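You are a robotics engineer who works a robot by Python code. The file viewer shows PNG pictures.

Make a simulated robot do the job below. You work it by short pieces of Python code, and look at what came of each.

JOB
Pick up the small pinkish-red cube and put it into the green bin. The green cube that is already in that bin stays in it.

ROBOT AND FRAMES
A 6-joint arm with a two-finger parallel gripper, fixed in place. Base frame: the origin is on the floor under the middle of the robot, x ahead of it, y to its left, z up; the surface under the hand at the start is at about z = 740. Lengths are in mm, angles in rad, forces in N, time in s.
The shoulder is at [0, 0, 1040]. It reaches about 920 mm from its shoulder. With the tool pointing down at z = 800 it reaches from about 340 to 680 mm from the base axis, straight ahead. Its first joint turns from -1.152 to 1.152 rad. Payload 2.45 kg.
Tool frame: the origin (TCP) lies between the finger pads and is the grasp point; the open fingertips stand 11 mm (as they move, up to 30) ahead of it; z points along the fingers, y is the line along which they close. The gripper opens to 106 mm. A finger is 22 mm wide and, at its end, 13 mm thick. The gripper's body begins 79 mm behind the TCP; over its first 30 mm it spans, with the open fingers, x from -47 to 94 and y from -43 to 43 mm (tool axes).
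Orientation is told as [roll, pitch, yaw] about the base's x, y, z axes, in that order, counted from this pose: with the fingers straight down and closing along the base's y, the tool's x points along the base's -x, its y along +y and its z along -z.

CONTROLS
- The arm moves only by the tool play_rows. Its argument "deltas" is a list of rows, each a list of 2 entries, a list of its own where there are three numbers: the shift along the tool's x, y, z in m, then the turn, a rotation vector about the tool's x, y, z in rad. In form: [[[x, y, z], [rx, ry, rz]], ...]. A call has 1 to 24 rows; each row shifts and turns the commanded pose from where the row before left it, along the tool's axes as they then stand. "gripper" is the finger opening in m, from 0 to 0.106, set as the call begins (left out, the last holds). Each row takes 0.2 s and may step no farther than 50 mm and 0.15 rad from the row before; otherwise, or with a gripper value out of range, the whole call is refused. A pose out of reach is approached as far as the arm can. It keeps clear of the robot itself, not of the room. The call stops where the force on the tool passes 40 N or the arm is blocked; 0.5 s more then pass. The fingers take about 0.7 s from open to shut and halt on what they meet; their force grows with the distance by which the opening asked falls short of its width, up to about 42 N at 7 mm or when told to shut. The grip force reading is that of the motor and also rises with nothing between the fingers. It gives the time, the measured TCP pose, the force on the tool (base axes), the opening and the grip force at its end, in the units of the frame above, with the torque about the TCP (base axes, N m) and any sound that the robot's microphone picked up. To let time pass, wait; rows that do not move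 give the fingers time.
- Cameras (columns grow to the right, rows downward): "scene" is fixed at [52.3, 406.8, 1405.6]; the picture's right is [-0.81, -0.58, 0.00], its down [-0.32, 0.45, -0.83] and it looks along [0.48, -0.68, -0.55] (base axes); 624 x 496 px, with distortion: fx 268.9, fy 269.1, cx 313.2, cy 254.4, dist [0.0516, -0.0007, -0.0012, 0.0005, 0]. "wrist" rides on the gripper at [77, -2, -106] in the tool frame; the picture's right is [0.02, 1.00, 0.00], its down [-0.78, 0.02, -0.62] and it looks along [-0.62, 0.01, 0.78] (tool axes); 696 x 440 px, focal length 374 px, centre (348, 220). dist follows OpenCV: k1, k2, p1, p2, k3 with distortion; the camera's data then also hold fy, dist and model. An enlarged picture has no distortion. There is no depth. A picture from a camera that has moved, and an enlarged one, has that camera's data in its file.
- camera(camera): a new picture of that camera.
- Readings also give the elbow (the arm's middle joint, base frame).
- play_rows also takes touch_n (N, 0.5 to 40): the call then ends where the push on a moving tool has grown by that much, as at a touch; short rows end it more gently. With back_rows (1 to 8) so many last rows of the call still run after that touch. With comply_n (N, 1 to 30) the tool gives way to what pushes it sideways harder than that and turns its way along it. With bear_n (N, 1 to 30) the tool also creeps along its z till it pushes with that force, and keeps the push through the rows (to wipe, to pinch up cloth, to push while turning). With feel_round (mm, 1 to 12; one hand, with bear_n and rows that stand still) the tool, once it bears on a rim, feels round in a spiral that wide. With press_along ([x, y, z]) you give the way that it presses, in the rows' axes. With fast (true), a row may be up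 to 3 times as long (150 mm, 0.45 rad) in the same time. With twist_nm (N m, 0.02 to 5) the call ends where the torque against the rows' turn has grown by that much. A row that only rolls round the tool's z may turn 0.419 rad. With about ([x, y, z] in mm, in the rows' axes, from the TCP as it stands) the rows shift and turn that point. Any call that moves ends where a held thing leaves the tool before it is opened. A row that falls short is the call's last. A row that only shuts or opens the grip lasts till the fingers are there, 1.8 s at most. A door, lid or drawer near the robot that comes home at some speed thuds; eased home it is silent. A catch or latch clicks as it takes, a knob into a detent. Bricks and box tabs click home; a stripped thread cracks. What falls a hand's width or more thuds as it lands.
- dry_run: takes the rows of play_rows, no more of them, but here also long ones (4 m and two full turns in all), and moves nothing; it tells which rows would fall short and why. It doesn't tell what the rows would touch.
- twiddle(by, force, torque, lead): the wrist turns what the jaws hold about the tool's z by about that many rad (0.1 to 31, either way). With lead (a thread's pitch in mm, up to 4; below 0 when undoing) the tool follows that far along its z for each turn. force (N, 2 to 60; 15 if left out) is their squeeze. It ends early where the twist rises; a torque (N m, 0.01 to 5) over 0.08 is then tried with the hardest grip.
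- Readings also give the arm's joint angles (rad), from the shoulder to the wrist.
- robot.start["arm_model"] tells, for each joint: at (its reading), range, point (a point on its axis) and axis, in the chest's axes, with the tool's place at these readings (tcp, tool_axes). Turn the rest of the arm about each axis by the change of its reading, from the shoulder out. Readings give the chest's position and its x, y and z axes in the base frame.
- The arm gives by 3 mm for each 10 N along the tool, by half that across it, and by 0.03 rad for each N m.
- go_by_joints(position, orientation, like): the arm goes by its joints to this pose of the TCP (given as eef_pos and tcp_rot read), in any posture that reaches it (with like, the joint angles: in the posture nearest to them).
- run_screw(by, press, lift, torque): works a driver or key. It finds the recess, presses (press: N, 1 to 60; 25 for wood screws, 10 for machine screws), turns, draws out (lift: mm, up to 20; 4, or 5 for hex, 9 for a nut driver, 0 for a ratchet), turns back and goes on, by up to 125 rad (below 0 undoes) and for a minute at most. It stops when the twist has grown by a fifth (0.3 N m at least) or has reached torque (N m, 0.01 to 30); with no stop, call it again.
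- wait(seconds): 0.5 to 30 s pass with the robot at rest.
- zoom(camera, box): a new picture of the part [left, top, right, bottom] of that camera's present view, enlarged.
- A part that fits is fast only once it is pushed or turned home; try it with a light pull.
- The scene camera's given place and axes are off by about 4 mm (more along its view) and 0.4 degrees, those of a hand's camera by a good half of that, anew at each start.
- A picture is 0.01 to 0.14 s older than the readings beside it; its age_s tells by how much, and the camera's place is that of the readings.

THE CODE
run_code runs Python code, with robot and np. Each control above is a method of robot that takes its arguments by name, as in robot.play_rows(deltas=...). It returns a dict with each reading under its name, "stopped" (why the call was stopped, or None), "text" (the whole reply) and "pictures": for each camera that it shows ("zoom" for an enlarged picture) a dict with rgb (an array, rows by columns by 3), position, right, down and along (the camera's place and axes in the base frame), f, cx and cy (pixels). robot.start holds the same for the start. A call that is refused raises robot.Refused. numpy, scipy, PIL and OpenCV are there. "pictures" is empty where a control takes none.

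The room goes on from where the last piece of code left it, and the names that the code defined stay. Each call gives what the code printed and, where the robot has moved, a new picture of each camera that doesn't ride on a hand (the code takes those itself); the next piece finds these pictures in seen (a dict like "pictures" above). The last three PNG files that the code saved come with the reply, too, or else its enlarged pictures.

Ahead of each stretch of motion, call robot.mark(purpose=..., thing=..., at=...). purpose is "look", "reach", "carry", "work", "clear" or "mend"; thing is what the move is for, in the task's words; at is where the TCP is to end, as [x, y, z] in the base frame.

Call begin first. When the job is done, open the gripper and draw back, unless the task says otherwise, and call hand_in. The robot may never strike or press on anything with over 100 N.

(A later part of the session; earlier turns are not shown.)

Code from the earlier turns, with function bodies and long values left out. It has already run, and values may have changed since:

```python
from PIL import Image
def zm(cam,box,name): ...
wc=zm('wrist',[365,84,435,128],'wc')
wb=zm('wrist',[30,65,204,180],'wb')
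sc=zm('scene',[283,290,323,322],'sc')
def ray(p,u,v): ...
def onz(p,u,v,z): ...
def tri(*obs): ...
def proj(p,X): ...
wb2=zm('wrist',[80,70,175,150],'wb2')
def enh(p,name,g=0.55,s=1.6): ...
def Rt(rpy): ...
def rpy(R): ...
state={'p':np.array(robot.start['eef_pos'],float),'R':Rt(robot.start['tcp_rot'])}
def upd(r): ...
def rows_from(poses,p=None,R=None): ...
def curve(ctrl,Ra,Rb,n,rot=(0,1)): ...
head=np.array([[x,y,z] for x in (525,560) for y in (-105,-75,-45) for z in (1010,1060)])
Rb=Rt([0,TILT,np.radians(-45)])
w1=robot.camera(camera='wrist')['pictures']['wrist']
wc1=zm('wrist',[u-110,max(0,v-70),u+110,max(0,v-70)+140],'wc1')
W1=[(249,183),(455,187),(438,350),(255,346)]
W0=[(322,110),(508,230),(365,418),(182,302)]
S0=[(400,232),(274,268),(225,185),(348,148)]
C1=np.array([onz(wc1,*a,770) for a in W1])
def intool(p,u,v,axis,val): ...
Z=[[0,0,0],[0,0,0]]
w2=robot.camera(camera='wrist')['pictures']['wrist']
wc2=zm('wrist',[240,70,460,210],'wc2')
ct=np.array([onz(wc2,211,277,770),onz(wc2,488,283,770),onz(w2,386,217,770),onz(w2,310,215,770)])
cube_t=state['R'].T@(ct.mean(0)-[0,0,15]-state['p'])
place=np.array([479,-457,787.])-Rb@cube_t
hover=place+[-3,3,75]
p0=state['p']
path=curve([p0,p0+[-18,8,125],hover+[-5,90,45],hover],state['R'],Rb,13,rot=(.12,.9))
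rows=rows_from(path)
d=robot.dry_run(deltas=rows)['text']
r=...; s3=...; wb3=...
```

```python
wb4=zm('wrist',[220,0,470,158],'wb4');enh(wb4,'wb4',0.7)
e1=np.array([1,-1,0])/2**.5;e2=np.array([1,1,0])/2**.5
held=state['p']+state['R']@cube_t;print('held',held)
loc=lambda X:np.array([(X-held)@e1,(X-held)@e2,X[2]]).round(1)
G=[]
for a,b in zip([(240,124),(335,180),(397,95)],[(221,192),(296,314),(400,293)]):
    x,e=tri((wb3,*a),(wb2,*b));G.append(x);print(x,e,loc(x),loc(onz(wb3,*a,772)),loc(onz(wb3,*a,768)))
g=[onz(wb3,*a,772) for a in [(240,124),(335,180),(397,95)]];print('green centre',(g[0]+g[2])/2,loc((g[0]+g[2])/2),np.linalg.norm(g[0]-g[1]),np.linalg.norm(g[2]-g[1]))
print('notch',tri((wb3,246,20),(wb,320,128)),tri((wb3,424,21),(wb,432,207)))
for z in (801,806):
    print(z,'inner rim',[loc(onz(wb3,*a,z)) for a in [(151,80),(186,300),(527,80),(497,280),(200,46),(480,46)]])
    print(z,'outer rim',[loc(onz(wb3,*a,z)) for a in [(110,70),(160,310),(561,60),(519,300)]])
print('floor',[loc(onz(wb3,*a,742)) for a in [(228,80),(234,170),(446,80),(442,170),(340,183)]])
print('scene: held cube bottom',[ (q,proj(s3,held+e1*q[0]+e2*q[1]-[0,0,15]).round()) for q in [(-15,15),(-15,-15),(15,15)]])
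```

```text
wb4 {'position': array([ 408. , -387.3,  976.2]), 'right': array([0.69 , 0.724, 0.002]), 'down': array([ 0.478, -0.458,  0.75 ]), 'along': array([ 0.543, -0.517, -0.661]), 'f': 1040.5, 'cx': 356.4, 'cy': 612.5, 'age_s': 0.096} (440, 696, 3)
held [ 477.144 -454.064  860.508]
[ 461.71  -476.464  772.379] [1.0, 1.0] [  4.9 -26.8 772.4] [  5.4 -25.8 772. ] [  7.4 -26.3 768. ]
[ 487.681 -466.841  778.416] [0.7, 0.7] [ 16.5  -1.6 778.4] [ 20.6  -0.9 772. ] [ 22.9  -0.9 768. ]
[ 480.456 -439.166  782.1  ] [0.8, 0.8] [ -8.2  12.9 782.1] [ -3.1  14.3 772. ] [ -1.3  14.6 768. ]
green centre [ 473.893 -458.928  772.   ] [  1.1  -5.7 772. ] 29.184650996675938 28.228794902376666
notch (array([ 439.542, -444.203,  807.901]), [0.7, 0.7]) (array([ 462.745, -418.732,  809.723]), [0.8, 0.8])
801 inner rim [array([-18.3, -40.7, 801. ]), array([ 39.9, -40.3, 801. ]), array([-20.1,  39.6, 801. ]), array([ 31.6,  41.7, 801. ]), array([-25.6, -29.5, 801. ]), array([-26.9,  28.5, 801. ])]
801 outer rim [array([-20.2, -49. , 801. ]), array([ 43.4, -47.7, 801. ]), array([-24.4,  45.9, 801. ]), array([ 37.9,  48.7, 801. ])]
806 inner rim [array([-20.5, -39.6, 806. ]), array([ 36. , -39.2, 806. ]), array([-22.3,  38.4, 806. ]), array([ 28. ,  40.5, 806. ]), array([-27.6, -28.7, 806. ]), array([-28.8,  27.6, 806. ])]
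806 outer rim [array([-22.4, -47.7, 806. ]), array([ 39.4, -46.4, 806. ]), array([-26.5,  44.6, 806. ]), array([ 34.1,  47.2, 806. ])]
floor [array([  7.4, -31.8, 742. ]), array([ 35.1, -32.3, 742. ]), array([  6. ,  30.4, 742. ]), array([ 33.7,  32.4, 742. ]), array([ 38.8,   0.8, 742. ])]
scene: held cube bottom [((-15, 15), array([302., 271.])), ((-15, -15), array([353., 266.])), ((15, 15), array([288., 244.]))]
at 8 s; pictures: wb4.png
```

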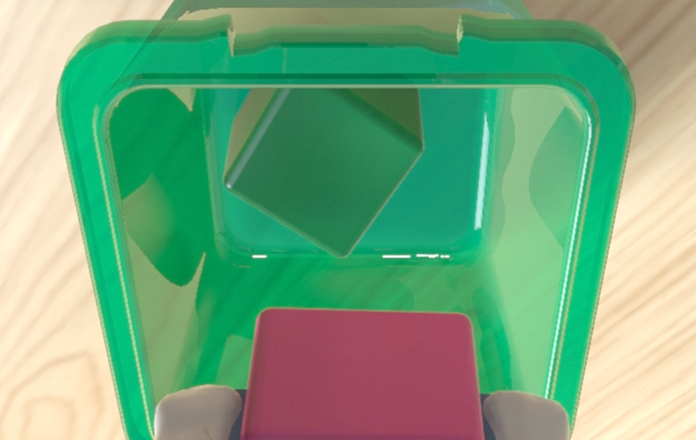

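```python
tgt=state['p']+e1*1.5-e2*1.5;tgt[2]=812
robot.mark(purpose='carry',thing='small pinkish-red cube',at=tgt.tolist())
p0=state['p'].copy();near=tgt+[0,0,8]
r=robot.play_rows(deltas=rows_from([(p0+(near-p0)*s,state['R']) for s in (.12,.36,.6,.8,.93,1)]));upd(r)
if r['stopped'] is None and np.linalg.norm(r['ft_force'])<2.5 and np.linalg.norm((state['p']-near)[:2])<2.5:
    p0=state['p'].copy();end=np.array([p0[0],p0[1],809.])
    r=robot.play_rows(deltas=rows_from([(p0+(end-p0)*s,state['R']) for s in (.25,.45,.6,.72,.82,.91,1)]),touch_n=2);upd(r)
w4=robot.camera(camera='wrist')['pictures']['wrist'];Image.fromarray(w4['rgb']).save('w4.png')
wb5=zm('wrist',[160,20,540,260],'wb5')
s4=zm('scene',[324,230,374,270],'s4')
```

```text
clock: 9.6
eef_pos: [473.0, -454.7, 819.2]
tcp_rot: [0.006, -0.177, -0.785]
ft_force: [0.6, 0.2, -0.1]
wrist_torque: [-0.03, -0.01, 0.02]
finger_gap: 30.1
finger_force: 33.2
joint angles: [0.764, 1.056, 0.0, 2.124, 0.002, 1.395, 0.017]
elbow: [194.9, -189.6, 1193.3]
joints allow a turn about the tool's z of: [2.967, -2.967]
chest position: [-0.2, -0.5, 1040.1]
chest axes: [[1.0, 0.0, 0.0], [0.0, 1.0, 0.0], [0.0, 0.0, 1.0]]
wb5 {'position': array([ 405.4, -390.3,  910.2]), 'right': array([0.689, 0.724, 0.002]), 'down': array([ 0.479, -0.458,  0.749]), 'along': array([ 0.543, -0.516, -0.662]), 'f': 684.5, 'cx': 344.3, 'cy': 366.5, 'age_s': 0.084} (440, 696, 3)
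s4 {'position': array([  52.3,  406.8, 1405.6]), 'right': array([-0.814, -0.581,  0.   ]), 'down': array([-0.32 ,  0.449, -0.835]), 'along': array([ 0.485, -0.679, -0.551]), 'f': 3344.1, 'cx': -132.3, 'cy': 303.1, 'age_s': 0.086} (497, 624, 3)
at 10 s; pictures: scene, w4.png, wb5.png, s4.png
```

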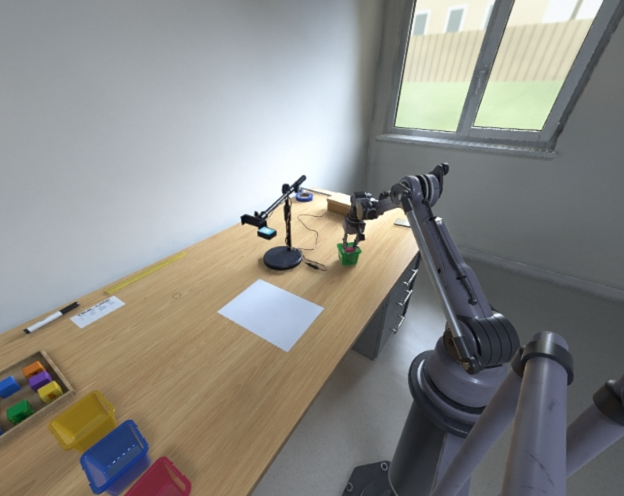

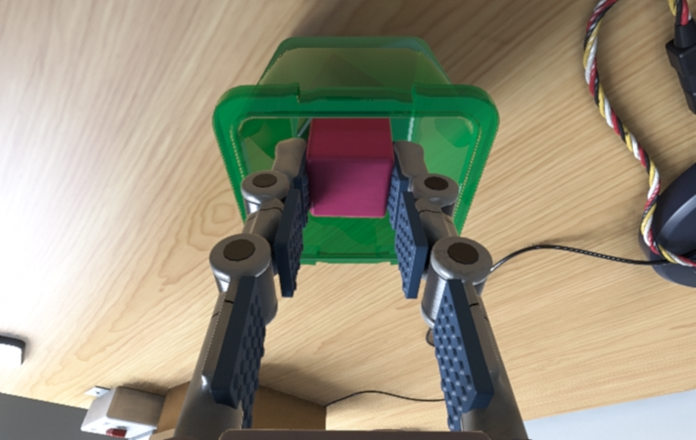

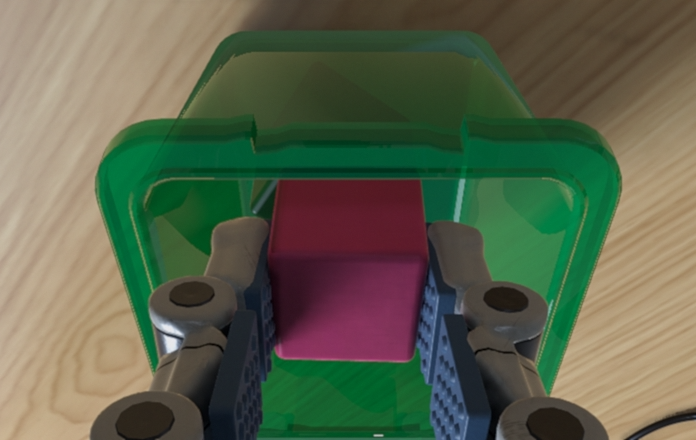

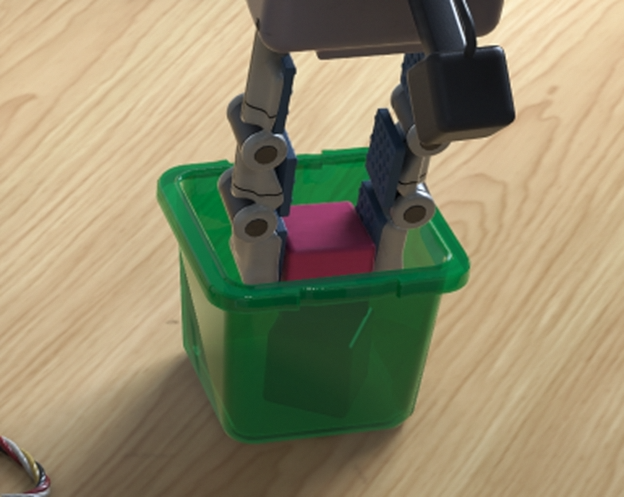

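```python
print(loc(state['p']+state['R']@cube_t))
p0=state['p'].copy();end=np.array([p0[0],p0[1],809.])+e2*1.0
robot.mark(purpose='carry',thing='small pinkish-red cube',at=[end[0],end[1],812])
r=robot.play_rows(deltas=rows_from([(p0+(end-p0)*s,state['R']) for s in (.25,.45,.6,.72,.82,.91,1)]),touch_n=2);upd(r)
print(loc(state['p']+state['R']@cube_t))
wb5=zm('wrist',[160,20,540,260],'wb5')
s4=zm('scene',[324,230,374,270],'s4')
```

```text
[  2.2  -4.6 794.1]
clock: 11.7
eef_pos: [473.5, -451.0, 813.1]
tcp_rot: [0.006, -0.177, -0.785]
ft_force: [0.9, 0.3, 1.1]
wrist_torque: [0.03, 0.02, 0.05]
finger_gap: 30.1
finger_force: 33.1
joint angles: [0.761, 1.066, 0.0, 2.142, 0.002, 1.395, 0.021]
elbow: [199.3, -187.3, 1192.3]
joints allow a turn about the tool's z of: [2.967, -2.967]
chest position: [-0.2, -0.5, 1040.1]
chest axes: [[1.0, 0.0, 0.0], [0.0, 1.0, 0.0], [0.0, 0.0, 1.0]]
stopped in row 7: the force on the tool changed by as much as was asked; the commanded pose now lies on the row's line, as far along as the tool got
[ -0.1  -1.6 788. ]
wb5 {'position': array([ 405.9, -387.2,  904. ]), 'right': array([0.691, 0.723, 0.   ]), 'down': array([ 0.478, -0.457,  0.75 ]), 'along': array([ 0.543, -0.518, -0.661]), 'f': 684.5, 'cx': 344.3, 'cy': 366.5, 'age_s': 0.104} (440, 696, 3)
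s4 {'position': array([  52.3,  406.9, 1405.6]), 'right': array([-0.814, -0.581,  0.   ]), 'down': array([-0.32 ,  0.449, -0.835]), 'along': array([ 0.485, -0.679, -0.551]), 'f': 3344.1, 'cx': -132.3, 'cy': 303.1, 'age_s': 0.105} (497, 624, 3)
at 12 s; pictures: scene, wb5.png, s4.png
```

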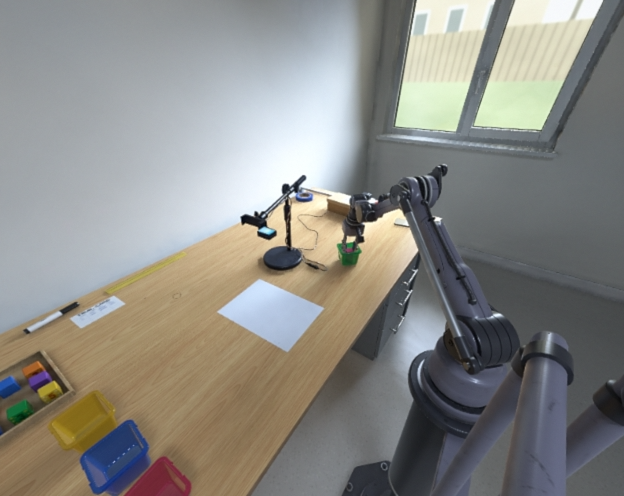

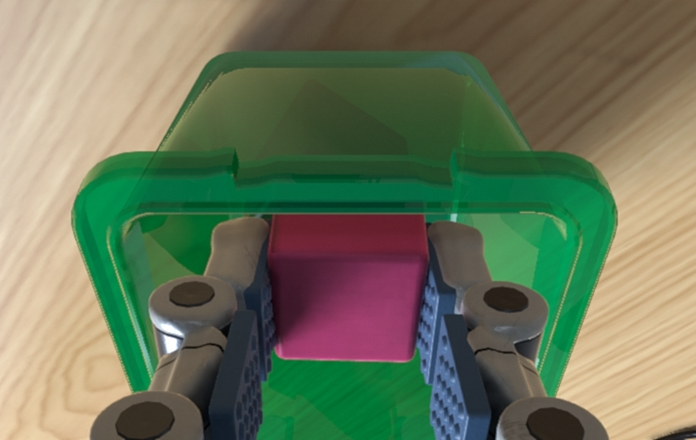

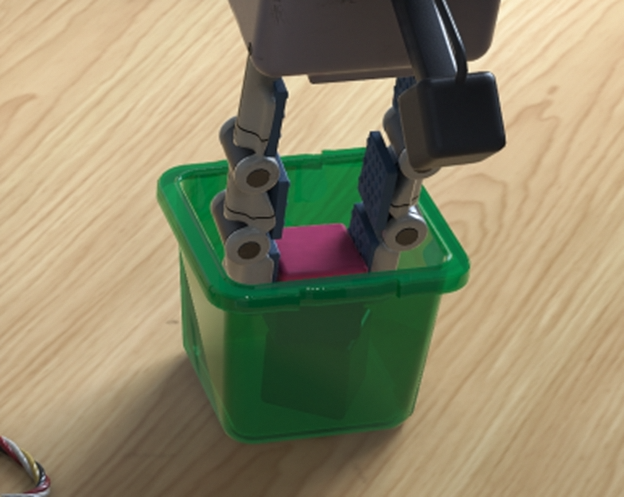

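```python
p0=state['p'].copy();up=p0+[0,0,55]-e1*3;fin=p0+[0,0,140]-e1*35
robot.mark(purpose='clear',thing='small pinkish-red cube',at=fin.tolist())
r=robot.play_rows(deltas=[Z],gripper=0.038);upd(r)
if r['stopped'] is None and r['finger_gap']>35:
    p0=state['p'].copy()
    r=robot.play_rows(deltas=rows_from([(p0+(up-p0)*s,state['R']) for s in (.1,.3,.62,1)]));upd(r)
    if r['stopped'] is None:
        p0=state['p'].copy()
        r=robot.play_rows(deltas=rows_from([(p0+(fin-p0)*s,state['R']) for s in (.22,.55,.85,1)]),gripper=0.106);upd(r)
w5=robot.camera(camera='wrist')['pictures']['wrist'];Image.fromarray(w5['rgb']).save('w5.png')
wb6=zm('wrist',[230,0,470,152],'wb6')
s5=zm('scene',[324,233,374,273],'s5')
```

```text
clock: 12.3
eef_pos: [475.1, -453.4, 811.9]
tcp_rot: [0.006, -0.177, -0.785]
ft_force: [-0.5, -0.4, -0.5]
mean force: [-0.11, 0.06, -0.08]
wrist_torque: [-0.02, 0.01, 0.04]
finger_gap: 37.4
finger_force: 0.1
joint angles: [0.763, 1.07, 0.0, 2.138, 0.002, 1.395, 0.021]
elbow: [197.6, -190.3, 1191.3]
joints allow a turn about the tool's z of: [2.967, -2.967]
chest position: [-0.2, -0.5, 1040.1]
chest axes: [[1.0, 0.0, 0.0], [0.0, 1.0, 0.0], [0.0, 0.0, 1.0]]
clock: 13.5
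eef_pos: [468.5, -447.8, 871.2]
tcp_rot: [0.006, -0.175, -0.785]
ft_force: [-0.1, -0.5, 1.1]
wrist_torque: [0.03, 0.0, -0.01]
finger_gap: 37.4
finger_force: 0.0
joint angles: [0.763, 0.941, 0.0, 2.04, 0.002, 1.395, 0.021]
elbow: [182.4, -174.6, 1222.9]
joints allow a turn about the tool's z of: [2.967, -2.967]
chest position: [-0.2, -0.5, 1040.1]
chest axes: [[1.0, 0.0, 0.0], [0.0, 1.0, 0.0], [0.0, 0.0, 1.0]]
clock: 14.7
eef_pos: [449.1, -425.6, 951.8]
tcp_rot: [0.006, -0.177, -0.785]
ft_force: [0.3, 0.4, -0.1]
wrist_torque: [-0.01, 0.03, -0.01]
finger_gap: 105.9
finger_force: 0.1
joint angles: [0.759, 0.733, 0.0, 1.918, 0.0, 1.395, 0.024]
elbow: [150.5, -143.5, 1269.9]
joints allow a turn about the tool's z of: [2.967, -2.967]
chest position: [-0.2, -0.5, 1040.1]
chest axes: [[1.0, 0.0, 0.0], [0.0, 1.0, 0.0], [0.0, 0.0, 1.0]]
wb6 {'position': array([ 379.9, -361.5, 1042.6]), 'right': array([0.69 , 0.724, 0.   ]), 'down': array([ 0.479, -0.457,  0.75 ]), 'along': array([ 0.543, -0.517, -0.662]), 'f': 1081.9, 'cx': 342.2, 'cy': 636.8, 'age_s': 0.082} (440, 696, 3)
s5 {'position': array([  52.3,  406.8, 1405.6]), 'right': array([-0.814, -0.581,  0.   ]), 'down': array([-0.32 ,  0.449, -0.835]), 'along': array([ 0.485, -0.679, -0.551]), 'f': 3344.1, 'cx': -132.3, 'cy': 265.3, 'age_s': 0.084} (497, 624, 3)
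at 15 s; pictures: scene, w5.png, wb6.png, s5.png
```

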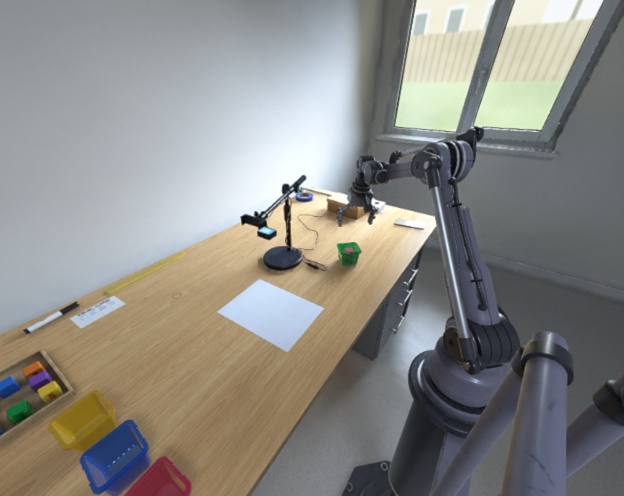

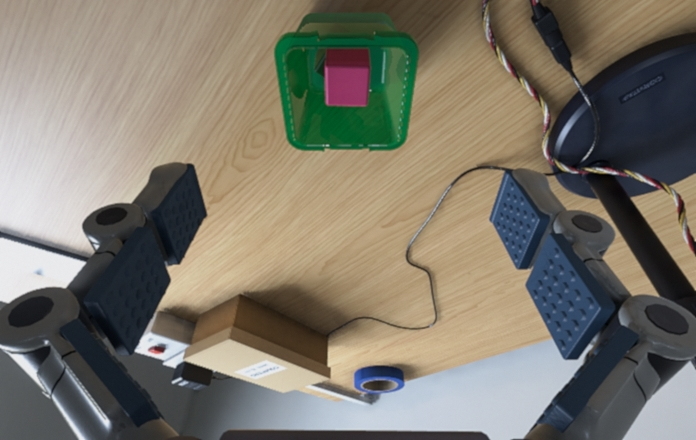

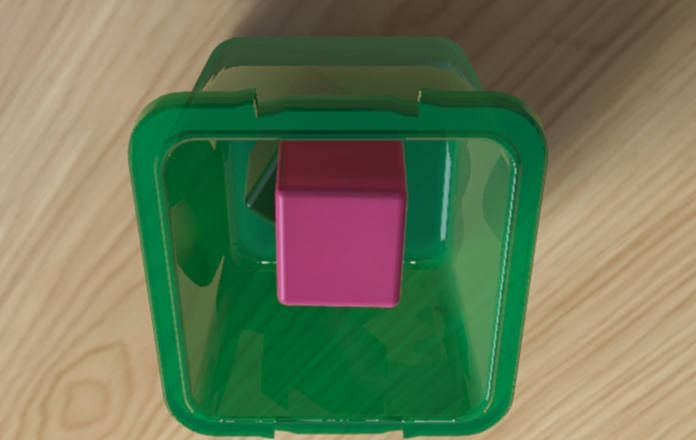

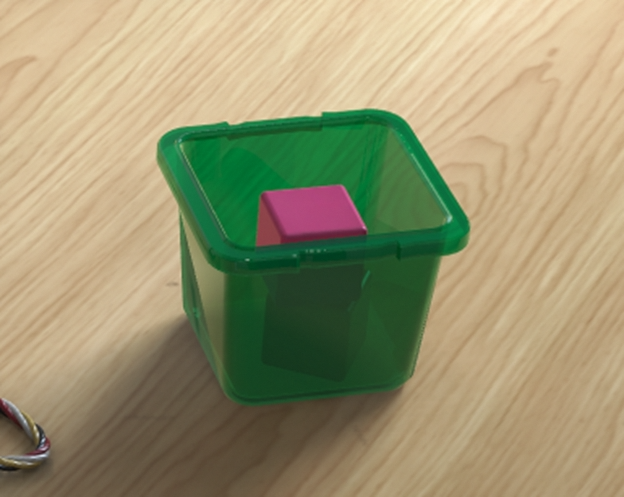

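Request:
hand_in()

```text
Handed in.
```

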